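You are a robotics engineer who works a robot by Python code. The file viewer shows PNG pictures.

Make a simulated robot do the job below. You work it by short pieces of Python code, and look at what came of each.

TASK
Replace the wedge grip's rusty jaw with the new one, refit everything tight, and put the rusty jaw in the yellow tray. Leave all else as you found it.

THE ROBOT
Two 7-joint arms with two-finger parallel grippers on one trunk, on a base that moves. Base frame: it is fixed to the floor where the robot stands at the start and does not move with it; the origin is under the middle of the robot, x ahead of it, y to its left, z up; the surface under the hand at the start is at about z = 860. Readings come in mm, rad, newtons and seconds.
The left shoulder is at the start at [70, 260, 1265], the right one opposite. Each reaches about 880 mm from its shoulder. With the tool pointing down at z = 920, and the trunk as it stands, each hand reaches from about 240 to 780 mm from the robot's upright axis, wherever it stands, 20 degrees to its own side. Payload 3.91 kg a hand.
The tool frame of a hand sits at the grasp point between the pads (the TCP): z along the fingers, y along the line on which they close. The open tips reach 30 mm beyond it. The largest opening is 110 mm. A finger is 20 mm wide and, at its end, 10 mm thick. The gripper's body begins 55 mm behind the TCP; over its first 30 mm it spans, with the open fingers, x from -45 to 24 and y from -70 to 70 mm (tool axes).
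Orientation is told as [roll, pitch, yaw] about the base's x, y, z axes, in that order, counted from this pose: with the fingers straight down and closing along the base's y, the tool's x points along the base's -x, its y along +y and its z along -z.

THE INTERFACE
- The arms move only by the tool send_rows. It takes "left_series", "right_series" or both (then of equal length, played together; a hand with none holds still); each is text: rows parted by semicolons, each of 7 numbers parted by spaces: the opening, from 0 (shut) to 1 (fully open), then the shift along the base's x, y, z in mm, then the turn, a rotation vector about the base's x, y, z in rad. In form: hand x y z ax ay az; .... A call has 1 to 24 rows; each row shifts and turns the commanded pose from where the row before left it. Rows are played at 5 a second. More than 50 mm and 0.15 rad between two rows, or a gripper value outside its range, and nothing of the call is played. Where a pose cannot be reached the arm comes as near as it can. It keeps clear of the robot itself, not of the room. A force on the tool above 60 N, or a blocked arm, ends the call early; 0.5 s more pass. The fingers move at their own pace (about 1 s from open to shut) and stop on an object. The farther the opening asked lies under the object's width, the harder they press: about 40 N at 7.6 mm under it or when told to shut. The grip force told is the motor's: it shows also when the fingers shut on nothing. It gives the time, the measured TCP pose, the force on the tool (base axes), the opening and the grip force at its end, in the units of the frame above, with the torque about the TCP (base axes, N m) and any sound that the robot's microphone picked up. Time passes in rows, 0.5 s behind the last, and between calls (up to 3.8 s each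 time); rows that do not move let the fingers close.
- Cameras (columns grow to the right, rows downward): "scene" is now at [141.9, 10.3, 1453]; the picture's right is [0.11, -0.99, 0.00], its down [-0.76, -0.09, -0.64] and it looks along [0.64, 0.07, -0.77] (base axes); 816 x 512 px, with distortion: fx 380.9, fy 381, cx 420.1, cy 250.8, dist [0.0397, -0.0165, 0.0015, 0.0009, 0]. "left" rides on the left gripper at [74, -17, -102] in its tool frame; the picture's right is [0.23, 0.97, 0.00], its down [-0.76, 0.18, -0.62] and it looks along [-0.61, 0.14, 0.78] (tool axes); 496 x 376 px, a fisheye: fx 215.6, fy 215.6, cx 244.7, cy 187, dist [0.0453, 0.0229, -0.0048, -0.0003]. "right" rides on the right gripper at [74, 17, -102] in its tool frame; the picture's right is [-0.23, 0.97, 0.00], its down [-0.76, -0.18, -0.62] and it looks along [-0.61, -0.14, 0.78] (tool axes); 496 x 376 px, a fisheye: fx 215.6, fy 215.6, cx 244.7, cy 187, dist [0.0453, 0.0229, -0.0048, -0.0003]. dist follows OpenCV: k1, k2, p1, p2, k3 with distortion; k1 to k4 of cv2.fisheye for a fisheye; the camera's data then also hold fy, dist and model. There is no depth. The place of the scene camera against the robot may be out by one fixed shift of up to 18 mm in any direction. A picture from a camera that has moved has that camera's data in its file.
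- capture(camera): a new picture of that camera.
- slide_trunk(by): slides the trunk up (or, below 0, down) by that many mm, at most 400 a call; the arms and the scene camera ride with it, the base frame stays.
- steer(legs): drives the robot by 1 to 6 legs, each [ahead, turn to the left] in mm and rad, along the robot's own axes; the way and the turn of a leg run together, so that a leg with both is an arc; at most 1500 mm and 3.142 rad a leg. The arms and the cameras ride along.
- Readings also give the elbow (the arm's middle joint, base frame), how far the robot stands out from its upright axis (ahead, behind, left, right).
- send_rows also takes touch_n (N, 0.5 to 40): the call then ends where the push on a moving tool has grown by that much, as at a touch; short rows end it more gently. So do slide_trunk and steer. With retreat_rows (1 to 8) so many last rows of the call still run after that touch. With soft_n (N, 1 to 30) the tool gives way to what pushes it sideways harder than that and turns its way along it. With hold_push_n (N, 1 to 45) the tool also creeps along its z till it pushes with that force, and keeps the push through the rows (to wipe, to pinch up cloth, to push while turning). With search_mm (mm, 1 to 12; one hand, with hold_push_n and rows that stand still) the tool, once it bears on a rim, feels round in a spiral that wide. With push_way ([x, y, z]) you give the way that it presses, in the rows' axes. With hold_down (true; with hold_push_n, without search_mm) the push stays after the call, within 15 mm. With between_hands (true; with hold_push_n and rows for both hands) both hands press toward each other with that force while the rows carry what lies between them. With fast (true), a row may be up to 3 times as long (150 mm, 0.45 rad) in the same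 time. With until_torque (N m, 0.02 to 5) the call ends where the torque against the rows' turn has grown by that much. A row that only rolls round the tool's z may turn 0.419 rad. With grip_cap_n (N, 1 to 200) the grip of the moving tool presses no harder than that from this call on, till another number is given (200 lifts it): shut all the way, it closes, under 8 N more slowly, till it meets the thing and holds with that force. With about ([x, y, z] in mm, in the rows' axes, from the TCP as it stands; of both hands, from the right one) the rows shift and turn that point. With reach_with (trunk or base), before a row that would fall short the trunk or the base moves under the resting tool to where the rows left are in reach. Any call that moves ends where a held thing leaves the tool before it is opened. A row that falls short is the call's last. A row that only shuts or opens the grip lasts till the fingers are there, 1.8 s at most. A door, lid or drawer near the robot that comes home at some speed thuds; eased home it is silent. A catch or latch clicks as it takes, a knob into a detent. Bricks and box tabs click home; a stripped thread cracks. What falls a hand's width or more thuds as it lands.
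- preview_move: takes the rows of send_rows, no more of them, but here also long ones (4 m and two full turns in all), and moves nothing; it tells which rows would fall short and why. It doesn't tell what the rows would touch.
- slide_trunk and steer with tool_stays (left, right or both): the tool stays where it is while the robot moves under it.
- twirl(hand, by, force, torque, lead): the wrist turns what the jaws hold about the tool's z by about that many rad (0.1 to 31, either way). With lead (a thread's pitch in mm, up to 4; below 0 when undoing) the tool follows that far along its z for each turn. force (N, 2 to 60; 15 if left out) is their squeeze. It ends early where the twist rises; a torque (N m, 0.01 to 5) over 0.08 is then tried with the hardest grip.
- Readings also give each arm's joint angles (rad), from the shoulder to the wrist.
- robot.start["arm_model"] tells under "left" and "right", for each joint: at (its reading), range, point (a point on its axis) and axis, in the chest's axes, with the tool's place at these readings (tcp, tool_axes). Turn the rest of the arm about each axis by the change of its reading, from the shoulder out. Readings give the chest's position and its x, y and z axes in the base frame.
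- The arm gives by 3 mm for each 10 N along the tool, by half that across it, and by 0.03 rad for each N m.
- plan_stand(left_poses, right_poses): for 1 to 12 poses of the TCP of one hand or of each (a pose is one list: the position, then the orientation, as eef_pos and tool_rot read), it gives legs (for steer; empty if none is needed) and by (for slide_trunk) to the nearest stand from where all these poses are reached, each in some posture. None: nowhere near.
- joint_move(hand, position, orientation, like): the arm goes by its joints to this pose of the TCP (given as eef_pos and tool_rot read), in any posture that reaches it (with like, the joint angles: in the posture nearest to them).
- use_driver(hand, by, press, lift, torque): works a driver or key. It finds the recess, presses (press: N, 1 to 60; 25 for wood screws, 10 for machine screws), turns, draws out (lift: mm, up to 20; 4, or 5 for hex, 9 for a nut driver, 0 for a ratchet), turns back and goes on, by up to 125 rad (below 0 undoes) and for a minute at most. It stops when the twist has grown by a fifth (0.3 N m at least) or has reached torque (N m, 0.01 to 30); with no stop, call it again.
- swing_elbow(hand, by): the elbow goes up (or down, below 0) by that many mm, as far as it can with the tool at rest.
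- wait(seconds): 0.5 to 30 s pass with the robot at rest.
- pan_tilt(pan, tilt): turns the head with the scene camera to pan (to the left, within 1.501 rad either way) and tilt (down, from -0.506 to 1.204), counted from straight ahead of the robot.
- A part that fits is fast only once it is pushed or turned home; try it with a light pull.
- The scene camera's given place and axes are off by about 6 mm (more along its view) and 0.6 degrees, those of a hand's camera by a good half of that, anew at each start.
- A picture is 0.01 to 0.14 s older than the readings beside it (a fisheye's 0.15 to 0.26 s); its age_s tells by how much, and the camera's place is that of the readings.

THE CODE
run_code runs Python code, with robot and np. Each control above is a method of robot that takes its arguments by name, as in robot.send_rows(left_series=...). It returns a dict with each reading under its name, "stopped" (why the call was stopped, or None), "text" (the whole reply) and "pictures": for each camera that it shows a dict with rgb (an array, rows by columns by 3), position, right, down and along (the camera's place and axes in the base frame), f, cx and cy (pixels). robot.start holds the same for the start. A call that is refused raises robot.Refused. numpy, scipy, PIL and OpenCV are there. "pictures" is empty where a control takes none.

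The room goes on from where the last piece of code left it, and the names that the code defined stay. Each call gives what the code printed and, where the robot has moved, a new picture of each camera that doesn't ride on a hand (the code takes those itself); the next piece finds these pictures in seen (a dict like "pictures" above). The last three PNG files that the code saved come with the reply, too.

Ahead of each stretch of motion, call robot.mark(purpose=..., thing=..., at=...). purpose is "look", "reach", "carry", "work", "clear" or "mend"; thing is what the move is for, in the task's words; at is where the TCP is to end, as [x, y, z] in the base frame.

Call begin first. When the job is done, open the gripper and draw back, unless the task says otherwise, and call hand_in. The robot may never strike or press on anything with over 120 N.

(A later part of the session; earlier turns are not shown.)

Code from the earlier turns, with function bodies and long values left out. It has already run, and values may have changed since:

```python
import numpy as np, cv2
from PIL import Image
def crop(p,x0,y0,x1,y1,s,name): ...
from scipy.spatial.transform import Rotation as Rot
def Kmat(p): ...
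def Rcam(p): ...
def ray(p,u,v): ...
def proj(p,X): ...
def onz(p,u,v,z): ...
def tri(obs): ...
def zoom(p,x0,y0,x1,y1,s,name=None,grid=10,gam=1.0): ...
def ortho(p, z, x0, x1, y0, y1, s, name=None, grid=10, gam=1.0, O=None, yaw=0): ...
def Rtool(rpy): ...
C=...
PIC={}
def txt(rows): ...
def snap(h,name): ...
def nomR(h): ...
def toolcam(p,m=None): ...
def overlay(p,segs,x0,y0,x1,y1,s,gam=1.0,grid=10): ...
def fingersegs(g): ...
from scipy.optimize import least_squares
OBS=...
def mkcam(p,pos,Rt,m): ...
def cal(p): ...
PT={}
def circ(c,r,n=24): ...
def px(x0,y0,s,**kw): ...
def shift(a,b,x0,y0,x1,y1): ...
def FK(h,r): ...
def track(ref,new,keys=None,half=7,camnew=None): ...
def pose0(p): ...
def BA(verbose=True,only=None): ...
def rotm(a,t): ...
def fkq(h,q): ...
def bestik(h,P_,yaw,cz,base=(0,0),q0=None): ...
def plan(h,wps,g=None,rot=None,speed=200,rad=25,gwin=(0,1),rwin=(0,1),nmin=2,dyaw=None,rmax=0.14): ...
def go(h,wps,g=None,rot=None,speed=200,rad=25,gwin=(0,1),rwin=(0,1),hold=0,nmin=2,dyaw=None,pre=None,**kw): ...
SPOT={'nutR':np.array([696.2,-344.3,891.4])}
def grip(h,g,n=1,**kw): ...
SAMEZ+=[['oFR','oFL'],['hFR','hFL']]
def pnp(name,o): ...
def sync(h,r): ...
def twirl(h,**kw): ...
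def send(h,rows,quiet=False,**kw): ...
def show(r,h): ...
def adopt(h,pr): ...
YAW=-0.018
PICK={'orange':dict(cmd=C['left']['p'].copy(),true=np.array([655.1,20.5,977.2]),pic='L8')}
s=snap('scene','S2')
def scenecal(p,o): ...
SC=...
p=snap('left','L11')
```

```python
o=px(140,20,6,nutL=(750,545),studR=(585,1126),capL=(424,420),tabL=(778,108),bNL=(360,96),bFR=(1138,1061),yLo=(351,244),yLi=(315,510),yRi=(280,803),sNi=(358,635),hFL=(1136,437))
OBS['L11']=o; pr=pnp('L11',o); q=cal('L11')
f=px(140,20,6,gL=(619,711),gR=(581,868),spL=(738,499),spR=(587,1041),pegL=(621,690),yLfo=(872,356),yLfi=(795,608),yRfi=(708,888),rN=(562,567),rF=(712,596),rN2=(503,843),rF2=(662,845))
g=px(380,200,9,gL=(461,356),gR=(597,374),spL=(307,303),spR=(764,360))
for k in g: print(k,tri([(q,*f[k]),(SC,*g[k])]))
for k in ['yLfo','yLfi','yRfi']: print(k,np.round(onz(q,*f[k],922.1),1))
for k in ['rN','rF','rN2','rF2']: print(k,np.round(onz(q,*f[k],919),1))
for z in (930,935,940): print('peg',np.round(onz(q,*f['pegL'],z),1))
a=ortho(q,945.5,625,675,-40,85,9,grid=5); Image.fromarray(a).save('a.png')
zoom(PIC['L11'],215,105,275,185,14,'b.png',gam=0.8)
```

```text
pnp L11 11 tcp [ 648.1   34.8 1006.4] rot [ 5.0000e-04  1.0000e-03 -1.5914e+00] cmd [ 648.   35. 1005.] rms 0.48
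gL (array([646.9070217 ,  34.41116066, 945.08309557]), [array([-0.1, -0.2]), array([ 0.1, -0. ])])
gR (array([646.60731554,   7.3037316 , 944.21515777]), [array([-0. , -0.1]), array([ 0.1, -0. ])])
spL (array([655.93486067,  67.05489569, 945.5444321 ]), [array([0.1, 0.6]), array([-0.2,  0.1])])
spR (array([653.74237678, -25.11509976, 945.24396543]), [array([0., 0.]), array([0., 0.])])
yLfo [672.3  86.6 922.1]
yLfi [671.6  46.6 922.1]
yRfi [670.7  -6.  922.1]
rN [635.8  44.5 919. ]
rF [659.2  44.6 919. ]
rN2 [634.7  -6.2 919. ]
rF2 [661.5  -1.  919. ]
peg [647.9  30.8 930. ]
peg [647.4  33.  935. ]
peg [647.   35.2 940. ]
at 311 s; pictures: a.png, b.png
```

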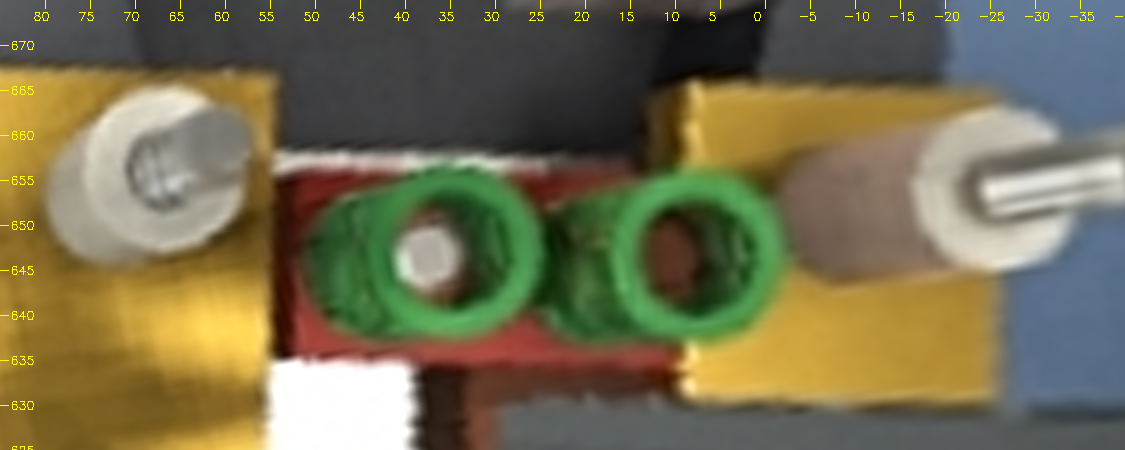

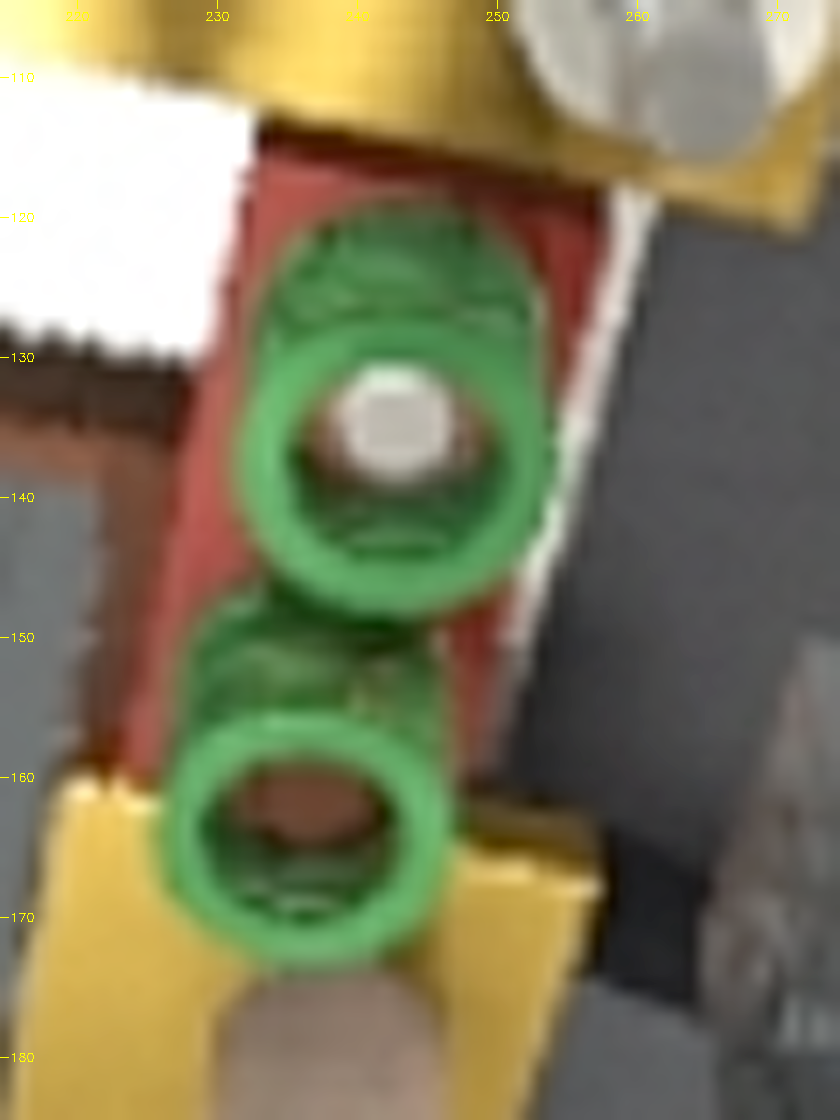

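```python
adopt('left',pr)
r=go('left',[[647.0,34.4,957]],rot=[0,0,YAW-np.pi/2],g=28,speed=90)
r=grip('left',0,n=2,grip_cap_n=12)
p=snap('left','L12'); zoom(p,140,40,350,230,5,'a.png',gam=0.8)
o=track('L11','L12',keys=['nutL','studR','capL','tabL','bNL','bFR','yLo','yLi','sNi','hFL']); pr=pnp('L12',o)
```

```text
left t 312.2  pos [647.0, 34.9, 954.7] fk [647.5  35.1 954.9] cmd [647.   34.4 957. ] rot [-0.001, -0.007, -1.591] F [-0.2, 0.4, 0.7] Fm None T [-0.02, 0.0, 0.0] gap 28.1 gf 0.0
left t 313.3  pos [648.1, 35.1, 956.4] fk [647.3  35.1 954.9] cmd [647.   34.4 957. ] rot [-0.001, -0.007, -1.591] F [-0.4, 0.5, 0.0] Fm [-0.37, 0.08, 0.16] T [0.01, 0.02, -0.03] gap 23.6 gf 11.5
pnp L12 5 tcp [647.   35.  955.7] rot [ 0.0017 -0.0076 -1.5922] cmd [647.   34.4 957. ] rms 0.46
at 313 s; pictures: scene, a.png
```

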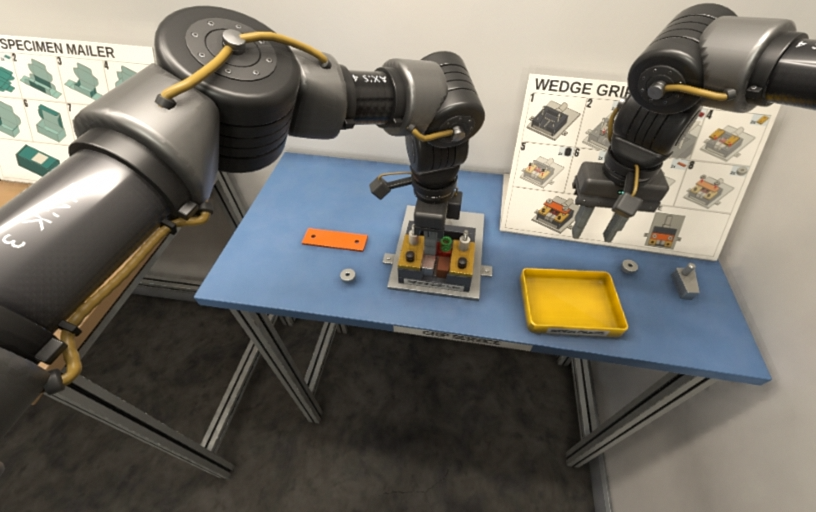

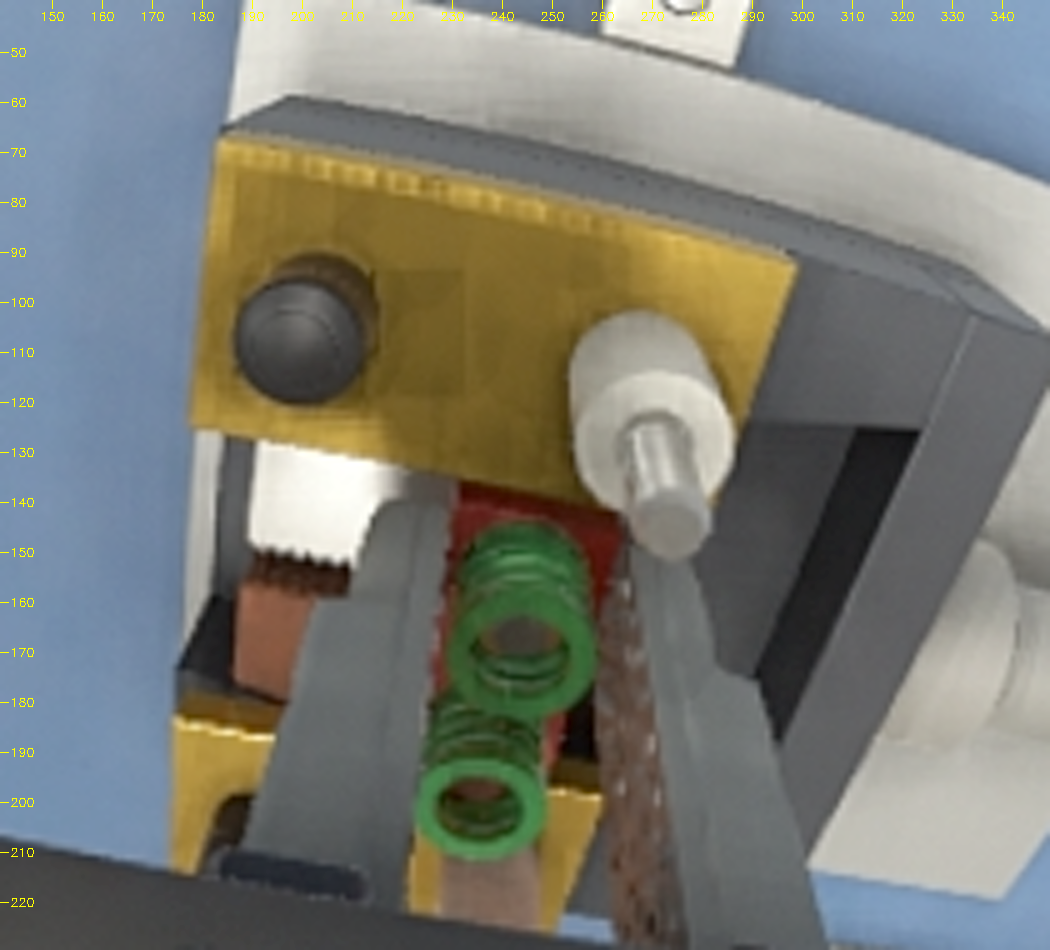

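```python
r=grip('left',0,n=3)
p=snap('left','L12'); zoom(p,140,40,350,230,5,'a.png',gam=0.8)
o=track('L11','L12',keys=['nutL','studR','capL','tabL','bNL','bFR','yLo','yLi','sNi','hFL']); pr=pnp('L12',o)
```

```text
left t 314.0  pos [648.1, 35.1, 956.4] fk [647.3  35.1 954.9] cmd [647.   34.4 957. ] rot [-0.001, -0.007, -1.591] F [-0.6, 0.5, 0.2] Fm [-0.4, -0.11, 0.25] T [-0.01, 0.03, -0.01] gap 23.6 gf 12.3
pnp L12 4 tcp [647.1  35.3 956.1] rot [ 0.0016 -0.0056 -1.5936] cmd [647.   34.4 957. ] rms 0.44
at 314 s; pictures: scene, a.png
```

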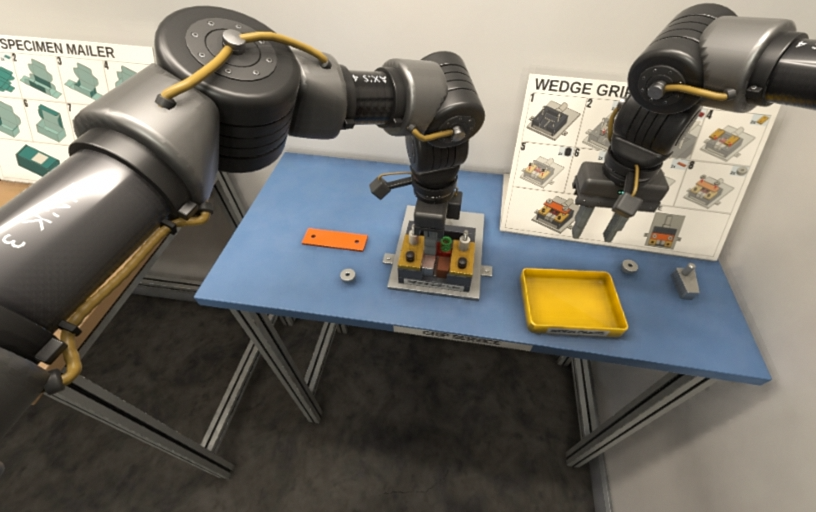

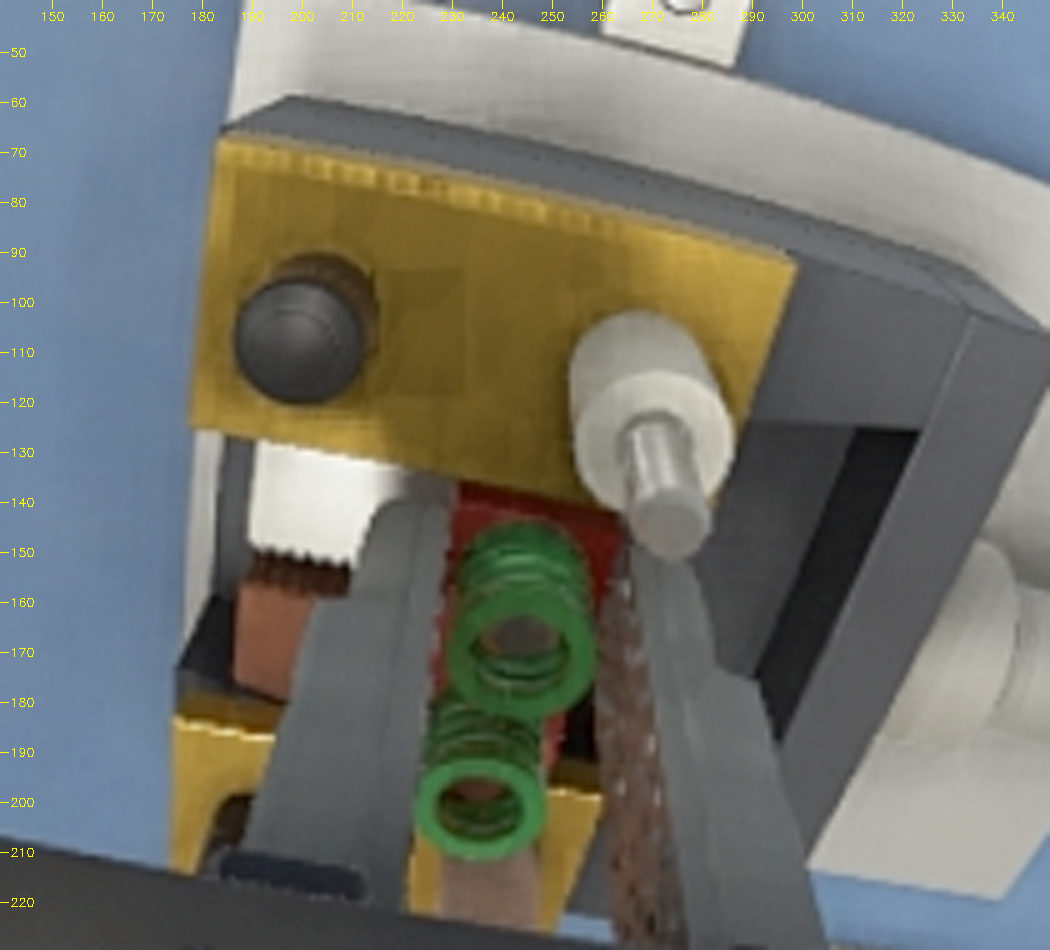

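```python
o=px(140,40,5,nutL=(671,522),capL=(296,343),yLo=(219,141),yLi=(190,426),yRi=(174,717),sNi=(247,549),bFR=(1002,899))
OBS['L12']=o; pr=pnp('L12',o); q12=cal('L12'); q11=cal('L11')
zoom(PIC['L12'],215,125,275,205,13,'a.png',gam=0.7)
zoom(PIC['S2'],415,228,460,262,24,'b.png',gam=0.8)
print(tri([(q11,215+256/14-.5,105+157/14-.5),(q12,140+460/5-.5,40+503/5-.5)]))
for z in (922,926,930): print(z,np.round(onz(SC,437,251.8,z),1),np.round(onz(q11,215+256/14-.5,105+157/14-.5,z),1),np.round(onz(q11,215+610/14-.5,105+220/14-.5,z),1))
```

```text
pnp L12 7 tcp [647.6  34.7 956.7] rot [-2.0000e-04 -2.2000e-03 -1.5935e+00] cmd [647.   34.4 957. ] rms 0.56
(array([636.09595216,  45.7655673 , 927.3373534 ]), [array([0.5, 0. ]), array([-0.7, -0. ])])
922 [638.   21.3 922. ] [635.7  43.8 922. ] [659.   44.3 922. ]
926 [634.7  21.2 926. ] [635.6  45.2 926. ] [658.5  45.7 926. ]
930 [631.4  21.1 930. ] [635.6  46.6 930. ] [657.9  47.1 930. ]
at 314 s; pictures: a.png, b.png
```

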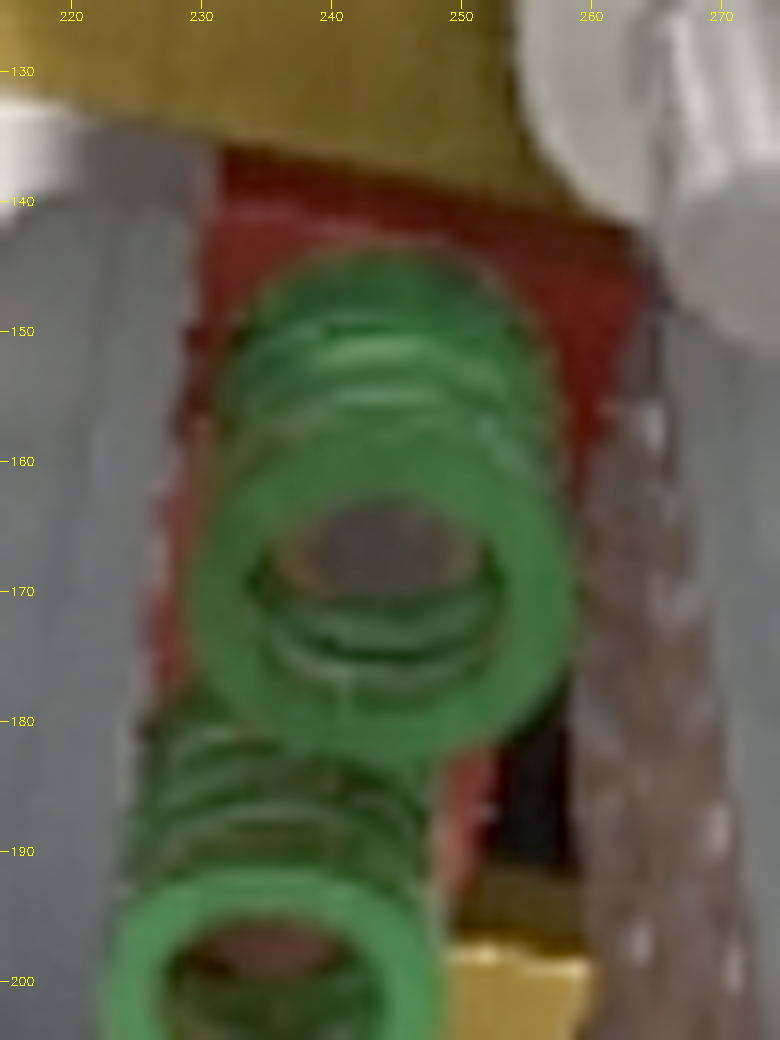

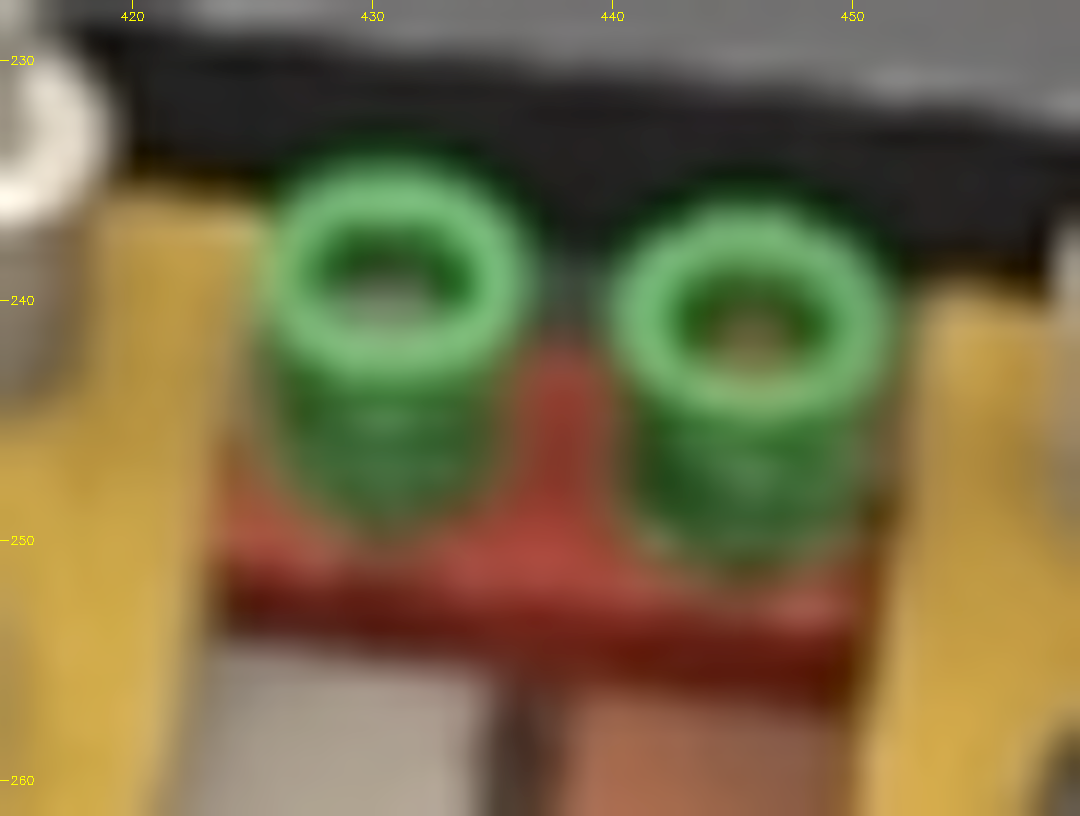

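```python
robot.mark(purpose='mend',thing='left green spring: grip higher, above the red link',at=[647,34.3,962])
r=send('left',[np.r_[28/110,np.zeros(6)],np.r_[28/110,-0.1,-0.2,2.5,0,0.002,0],np.r_[28/110,-0.1,-0.2,2.5,0,0.002,0],np.r_[0,np.zeros(6)],np.r_[0,np.zeros(6)]])
p=snap('left','L13'); zoom(p,140,40,350,230,5,'a.png',gam=0.8)
o=track('L12','L13'); pr=pnp('L13',o)
```

```text
left t 316.5  pos [646.8, 35.3, 960.6] fk [647.5  34.5 960.4] cmd [646.8  34.  962. ] rot [-0.002, -0.005, -1.589] F [0.4, -1.0, 0.1] Fm [-0.22, -0.06, 0.03] T [-0.03, 0.0, 0.01] gap 18.7 gf 10.9
pnp L13 7 tcp [647.3  34.5 961.1] rot [-1.5000e-03 -3.0000e-03 -1.5931e+00] cmd [646.8  34.  962. ] rms 0.55
at 317 s; pictures: scene, a.png
```

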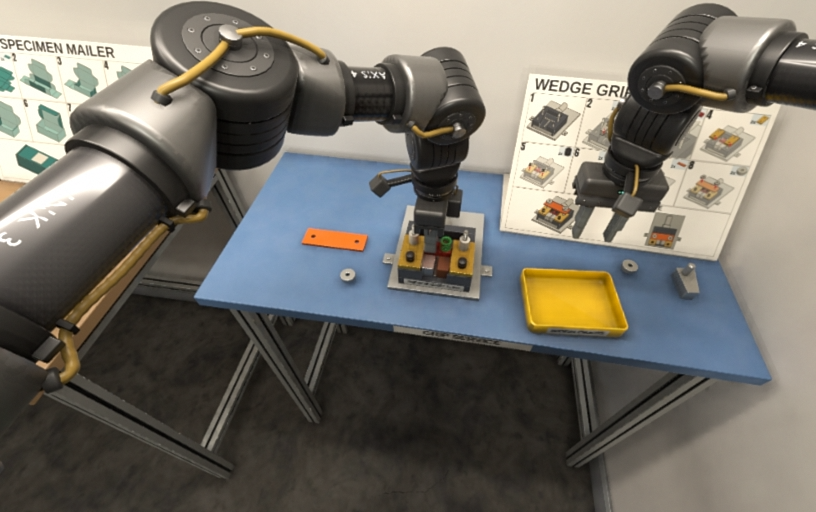

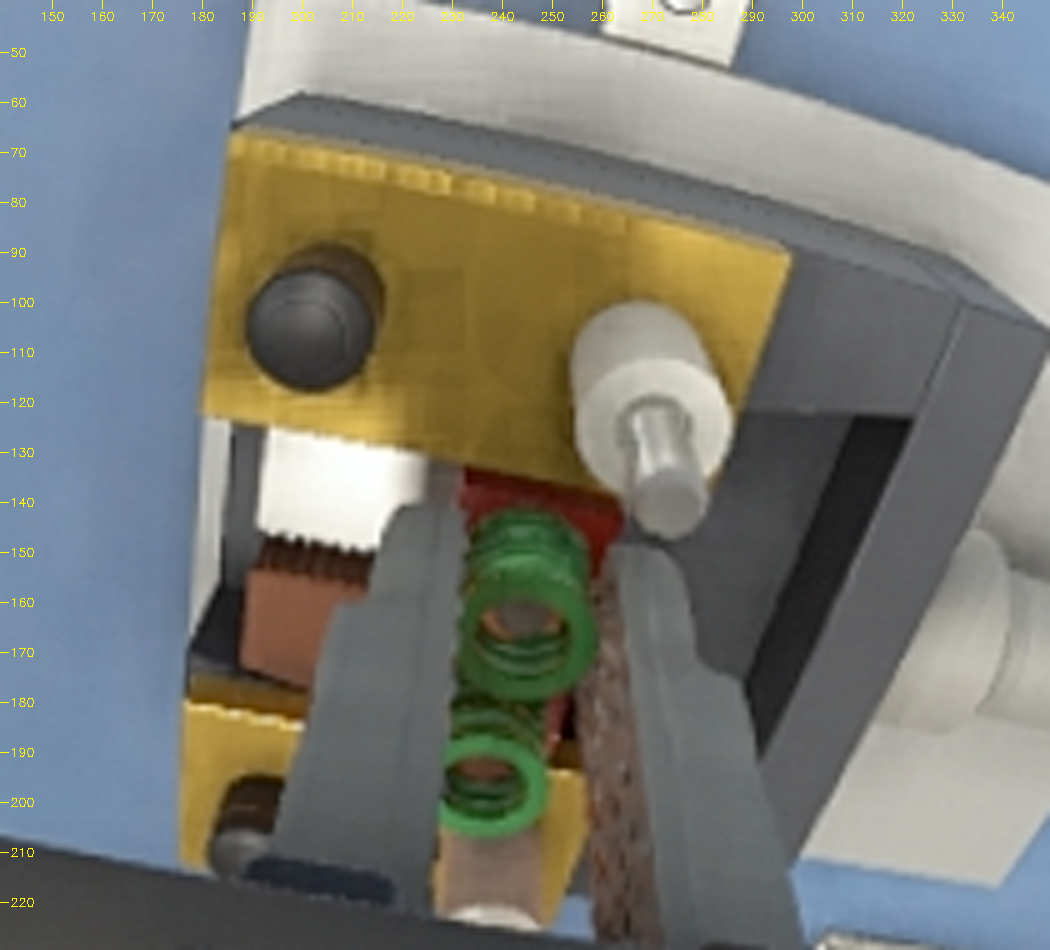

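```python
PICK['springL']=dict(cmd=C['left']['p'].copy(),true=pr[0],pic='L13')
robot.mark(purpose='carry',thing='left green spring, to the bench on the left',at=[605,275,895])
p0=C['left']['p'].copy()
r=go('left',[p0+[0,0,18]],speed=40,touch_n=6)
if not r['stopped']:
    r=go('left',[p0+[0,0,62],[605,275,1010],[605,275,904]],rad=[22,60],speed=200)
    r=go('left',[[605,275,889]],speed=30,touch_n=2.0)
p=snap('left','L14'); zoom(p,140,40,350,230,4,'a.png',gam=0.8)
```

```text
left t 317.7  pos [647.3, 34.2, 977.6] fk [647.1  35.5 978.4] cmd [646.8  34.  980. ] rot [-0.002, -0.005, -1.589] F [-0.2, -1.1, -0.9] Fm None T [-0.02, 0.01, 0.01] gap 18.7 gf 10.7
left t 321.0  pos [604.9, 275.1, 902.7] fk [604.3 274.7 902.5] cmd [605. 275. 904.] rot [-0.01, 0.0, -1.589] F [0.2, 0.0, -0.2] Fm None T [-0.03, -0.02, -0.04] gap 18.7 gf 10.1
left t 322.4 STOP stopped in row 4 (left hand): the force on the tool changed by as much as was asked; the c pos [606.2, 274.5, 894.6] fk [605.1 275.4 894.1] cmd [605.  275.  894.3] rot [-0.01, 0.0, -1.589] F [-0.1, 0.3, -0.2] Fm None T [0.01, 0.01, 0.0] gap 18.7 gf 10.7
at 322 s; pictures: scene, a.png
```

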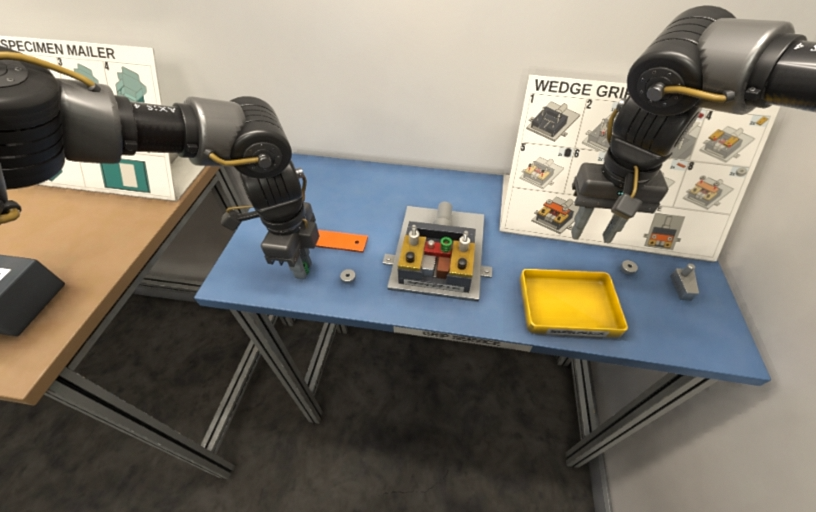

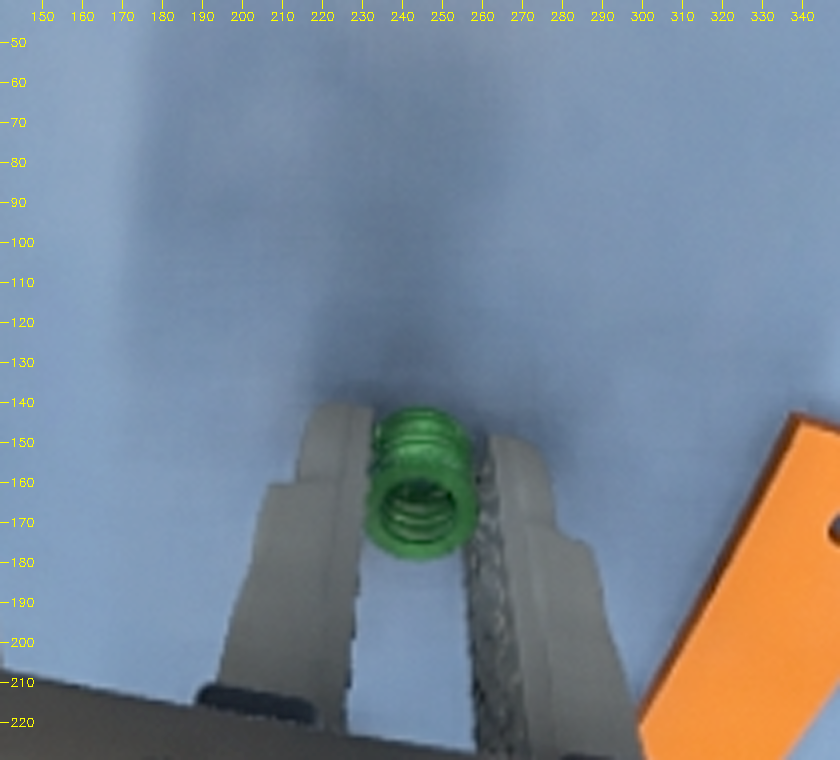

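```python
SPOT['springL']=C['left']['p'].copy()
robot.mark(purpose='clear',thing='left green spring',at=[605,275,960])
grip('left',29,quiet=True)
robot.mark(purpose='reach',thing='right green spring',at=[646.6,7.3,962])
r=go('left',[[605,275,1010],[646,20,1025],[646.6,7.3,990]],rad=[50,20],hold=2)
p=snap('left','L15'); zoom(p,140,10,350,220,6,'a.png',gam=0.8)
o=track('L11','L15',keys=['nutL','studR','capL','tabL','bNL','bFR','yLo','yLi','yRi','sNi','hFL']); pr=pnp('L15',o)
```

```text
left t 326.4  pos [647.1, 8.1, 989.6] fk [646.6   7.9 989. ] cmd [646.6   7.3 990. ] rot [-0.008, 0.0, -1.589] F [-0.1, -0.2, 0.5] Fm [-0.01, 0.19, -0.03] T [0.02, 0.0, -0.01] gap 29.1 gf 0.0
pnp L15 5 tcp [646.6   8.3 991.3] rot [-7.3000e-03 -8.0000e-04 -1.5895e+00] cmd [646.6   7.3 990. ] rms 0.5
at 326 s; pictures: scene, a.png
```

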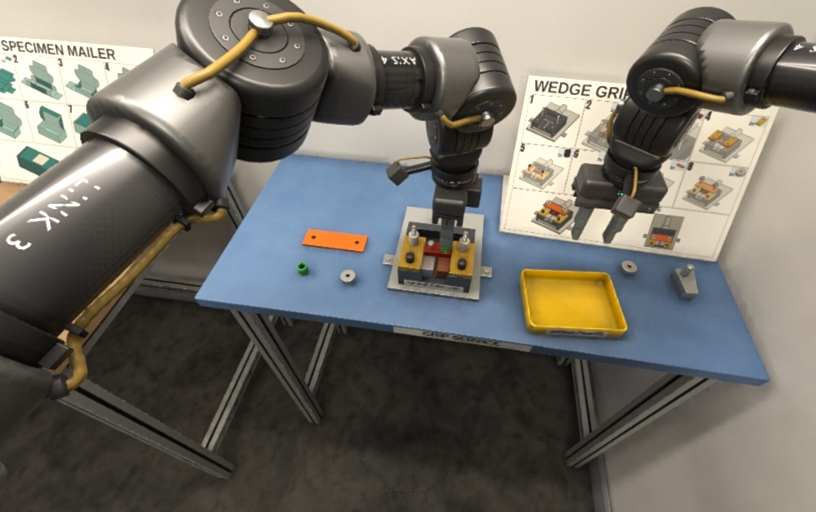

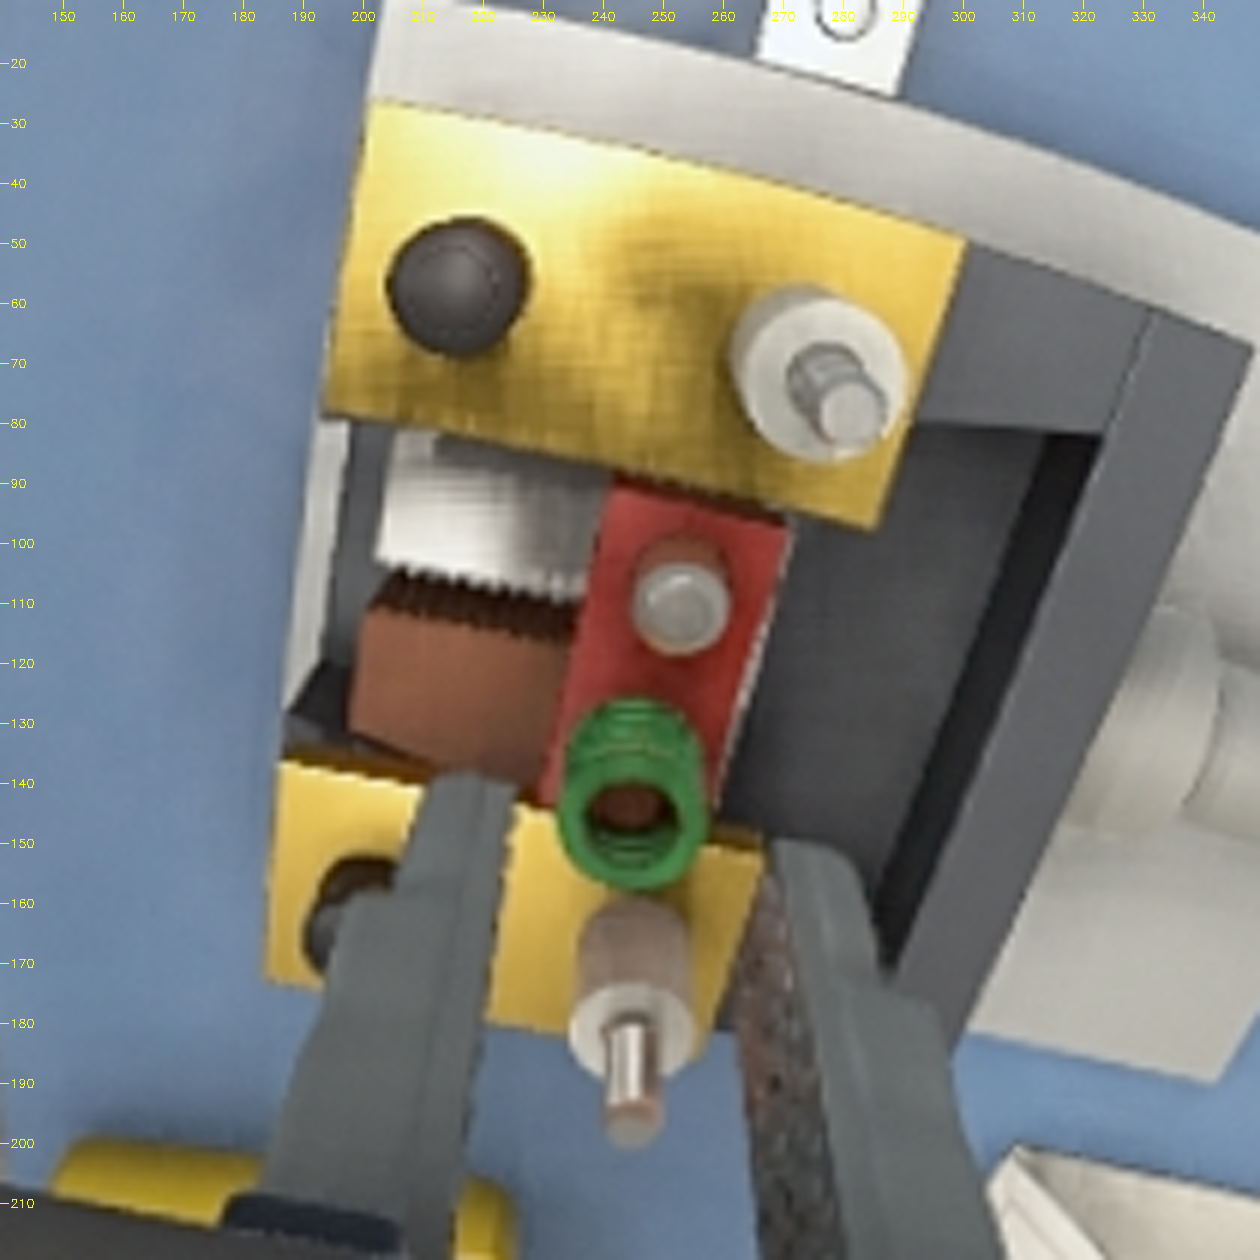

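```python
OBS['L11'].update(px(140,20,6,gR=(581,868),spL=(738,499),spR=(587,1041),pegL=(621,690),yLfo=(872,356),yLfi=(795,608),yRfi=(708,888)))
OBS['L11'].update(px(215,105,14,rN=(256,157),rF=(610,220)))
OBS['L12'].update(px(140,40,5,gR=(481,808),spL=(654,437),yLfo=(798,262),yRfi=(604,797),rN=(460,503)))
OBS['L15']=px(140,10,6,nutL=(851,413),studR=(634,1124),capL=(455,289),bFR=(1216,1083),yLo=(372,98),yLi=(322,408),yRi=(279,762),yRo=(264,980),sNi=(374,561),hFL=(1254,347),gR=(633,820),spL=(825,382),spR=(632,1031),pegL=(680,611),yLfo=(968,242),yLfi=(876,530),yRfi=(764,851),rN=(614,483),rF=(787,527))
SAMEZ[3]=['yRo','yRi','yLi','yLo','yLfo','yLfi','yRfi']; SAMEZ+=[['spL','spR'],['rN','rF']]
BA(only=['nutL','studR','gR','spL','spR','pegL','rN','rF','yLfo','yLfi','yRfi','yRi','yRo','capR','sNi'])
pr=pnp('L15',OBS['L15']); adopt('left',pr)
r=go('left',[[PT['gR'][0],PT['gR'][1],961.5]],rot=[0,0,YAW-np.pi/2],speed=90,hold=0)
r=grip('left',0,n=2,grip_cap_n=12)
p=snap('left','L16'); zoom(p,140,40,350,230,4,'a.png',gam=0.8)
o=track('L15','L16'); pr=pnp('L16',{k:v for k,v in o.items() if k not in('gR',)})
```

```text
cost 132.2081588731728 642
L [ 1.33  0.27 -1.49] [-0.0025 -0.0041  0.0001] R [-1.42 -0.85  2.5 ] [-0.0014 -0.0002 -0.0061] [ 1.56  0.33  9.43 29.96]
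R2 [ 0.49 -0.54 -1.25] [-0.001   0.0006  0.0005]
R1 [0.94 1.23 0.01] [-0.0006  0.0001 -0.0004]
R0 [0.31 0.09 0.13] [ 0.001  -0.0004 -0.0016]
L0 [ 0.3  -0.28  0.58] [-0.0011 -0.0016  0.0007]
R3 [-0.03 -0.35  1.12] [ 0.0004 -0.0002  0.0003]
R3b [ 0.06 -0.19 -0.07] [-0.0002 -0.0005  0.0001]
R5 [ 0.5   0.19 -0.24] [-0.0002 -0.0009 -0.0015]
R6 [ 0.18 -0.4   0.53] [-0.0002 -0.001   0.001 ]
L2 [-0.18 -0.15 -0.27] [ 0.      0.0011 -0.0003]
L1 [-0.24  0.38  0.19] [ 0.0005 -0.0001 -0.0003]
L3 [-0.07 -0.14 -0.26] [-0.0006  0.0001  0.0004]
L7 [-0.66  0.6  -0.77] [0.0012 0.0013 0.0026]
L11 [-0.02 -0.22  0.64] [ 0.0008  0.0002 -0.0005]
L12 [ 0.08  0.03 -0.37] [ 0.0006  0.     -0.002 ]
L15 [-0.16 -0.    0.09] [-0.0011 -0.0009 -0.0007]
capR [611.9 -24.2 935.8] [0.3 0.3 0.7]
gR [646.9   8.3 945.5] [0.3 1.  1.6]
nutL [655.7  67.1 966.2] [0.2 0.2 0.7]
pegL [647.3  34.5 938. ] [0.5 1.5 4. ]
rF [658.8  45.9 927.7] [0.4 0.6 1.9]
rN [636.3  46.2 927.7] [0.3 0.7 1.8]
sNi [605.3  25.5 912.2] [0.2 0.2 0.7]
spL [656.4  66.6 942.6] [0.4 0.5 1.6]
spR [654.2 -26.7 942.6] [0.4 1.3 1.7]
studR [654.  -24.6 966.1] [0.3 0.4 0.7]
yLfi [671.7  46.7 922.1] [0.4 0.4 0.8]
yLfo [672.4  86.6 922. ] [0.3 0.3 0.8]
yRfi [670.1  -5.3 922.1] [0.4 0.5 0.8]
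yRi [596.5  -3.9 922.1] [0.2 0.3 0.7]
yRo [596.3 -43.8 922.2] [0.3 0.3 0.7]
R5 {'oFR': [0.2, 1.1]}
L1 {'yRi': [-1.1, -0.0]}
L11 {'nutL': [-0.1, 1.1]}
L12 {'sNi': [0.1, -1.2]}
L15 {'yRfi': [0.2, 1.0]}
[[0.1, 0.3], [0.3, 0.1], [0.0, -0.2], [-0.1, 0.1], [-0.1, -0.1], [0.1, -0.2], [-0.2, -0.4], [0.1, 0.0], [-0.2, 0.4], [0.3, 0.1], [-0.3, 0.6], [0.3, 0.3], [0.0, -0.4], [0.2, -0.9]]
pnp L15 19 tcp [646.6   7.6 989.9] rot [-4.4000e-03 -1.5000e-03 -1.5898e+00] cmd [646.6   7.3 990. ] rms 0.28
left t 327.5  pos [646.5, 8.1, 960.1] fk [647.    8.5 960.8] cmd [646.9   8.3 961.5] rot [0.0, -0.001, -1.589] F [0.1, -0.5, 0.7] Fm None T [-0.01, -0.01, -0.01] gap 29.1 gf 0.1
left t 328.9  pos [647.5, 7.5, 960.4] fk [646.8   7.4 960.8] cmd [646.9   8.3 961.5] rot [-0.001, -0.001, -1.589] F [-0.9, -0.8, 0.4] Fm [-0.1, 0.27, 0.12] T [-0.02, 0.01, 0.03] gap 19.2 gf 7.8
pnp L16 14 tcp [647.4   7.9 960.9] rot [ 1.00e-04  2.80e-03 -1.59e+00] cmd [646.9   8.3 961.5] rms 0.55
at 329 s; pictures: scene, a.png
```

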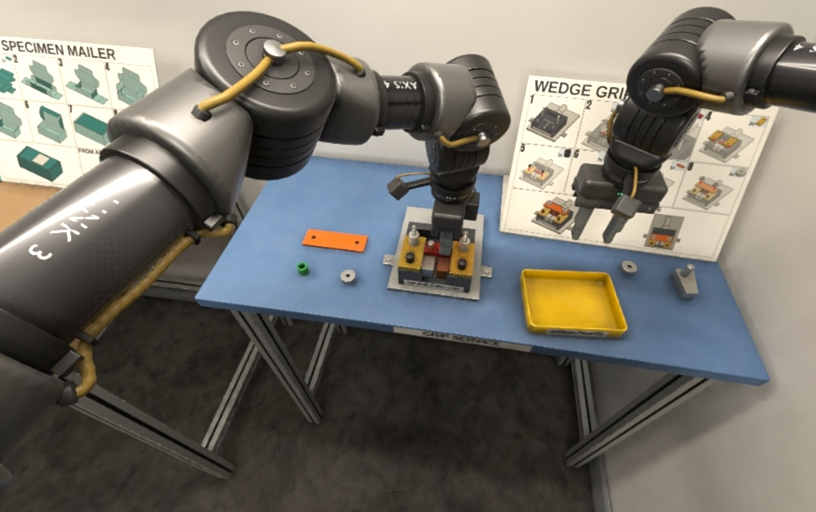

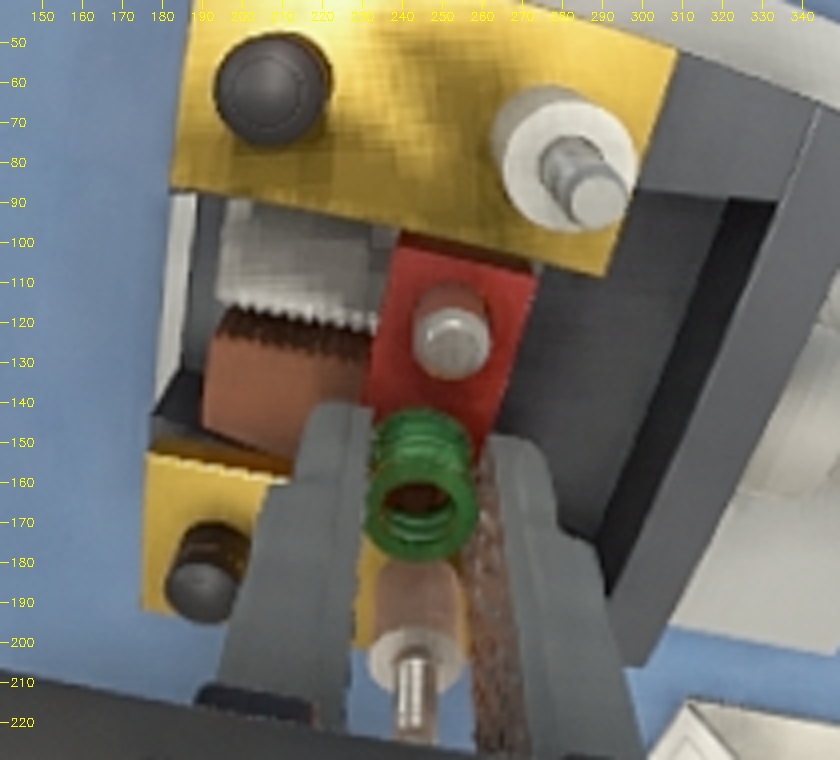

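```python
PICK['springR']=dict(cmd=C['left']['p'].copy(),true=pr[0],pic='L16')
robot.mark(purpose='carry',thing='right green spring, to the bench on the left',at=[605,232,894])
p0=C['left']['p'].copy()
r=go('left',[p0+[0,0,18]],speed=40,touch_n=6)
if not r['stopped']:
    r=go('left',[p0+[0,0,62],[605,232,1012],[605,232,903]],rad=[22,55],speed=200)
    r=go('left',[[605,232,889]],speed=30,touch_n=2.0)
p=snap('left','L17'); zoom(p,140,40,350,230,4,'a.png',gam=0.8)
```

```text
left t 330.1  pos [647.2, 9.1, 978.9] fk [647.2   8.5 978.6] cmd [646.9   8.3 979.5] rot [0.0, 0.001, -1.589] F [0.4, 0.5, 0.9] Fm None T [0.0, -0.01, 0.02] gap 19.2 gf 8.0
left t 333.2  pos [604.9, 233.0, 901.0] fk [605.5 233.  901.6] cmd [605. 232. 903.] rot [-0.001, -0.001, -1.589] F [-0.5, -0.5, 0.0] Fm None T [-0.01, -0.03, -0.01] gap 19.2 gf 8.5
left t 334.6 STOP stopped in row 4 (left hand): the force on the tool changed by as much as was asked; the c pos [605.2, 232.6, 892.4] fk [605.7 231.8 893.5] cmd [605. 232. 893.] rot [0.0, -0.001, -1.589] F [1.1, -0.5, 0.3] Fm None T [0.04, 0.0, 0.0] gap 19.2 gf 8.3
at 335 s; pictures: scene, a.png
```

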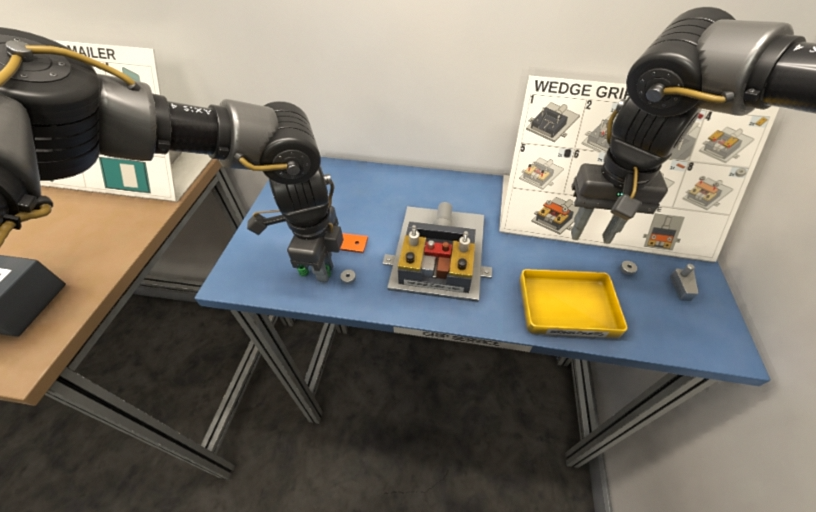

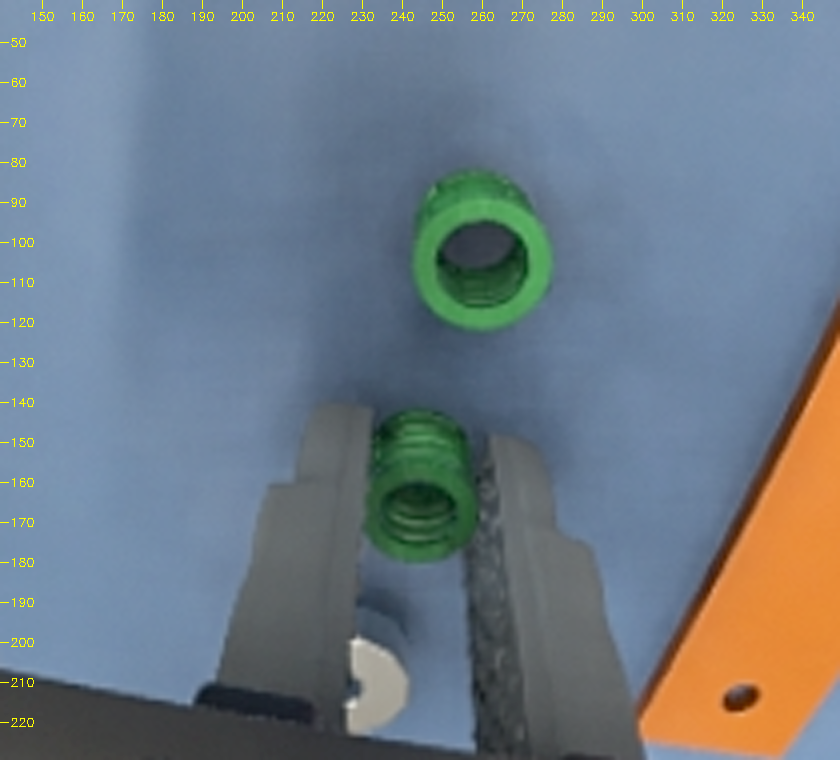

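```python
SPOT['springR']=C['left']['p'].copy()
robot.mark(purpose='clear',thing='right green spring',at=[620,215,1020])
grip('left',29,quiet=True)
r=go('left',[[605,232,970],[620,215,1020]],g=34,gwin=(0.5,1),rad=30,quiet=True)
robot.mark(purpose='reach',thing='right spacer',at=[654,-25,961])
C['right']['r']=Rot.from_euler('xyz',[0.003,0.001,-0.004])
r=go('right',[[654,-40,1025],[654,-25,1005]],g=28,rot=[0,0,YAW],rad=15,hold=2)
p=snap('right','R9'); zoom(p,180,10,400,220,6,'a.png',gam=0.8)
print(r['right_joint angles'])
```

```text
right t 339.2  pos [655.2, -27.0, 1005.4] fk [ 655.   -26.3 1006. ] cmd [ 654.  -25. 1005.] rot [0.004, 0.004, -0.016] F [-0.4, -1.2, 0.1] Fm [0.41, 0.13, 0.05] T [0.01, -0.01, -0.02] gap 28.2 gf 0.0
[1.728, -0.119, -1.991, 0.948, -1.295, 0.386, 2.672]
at 339 s; pictures: scene, a.png
```

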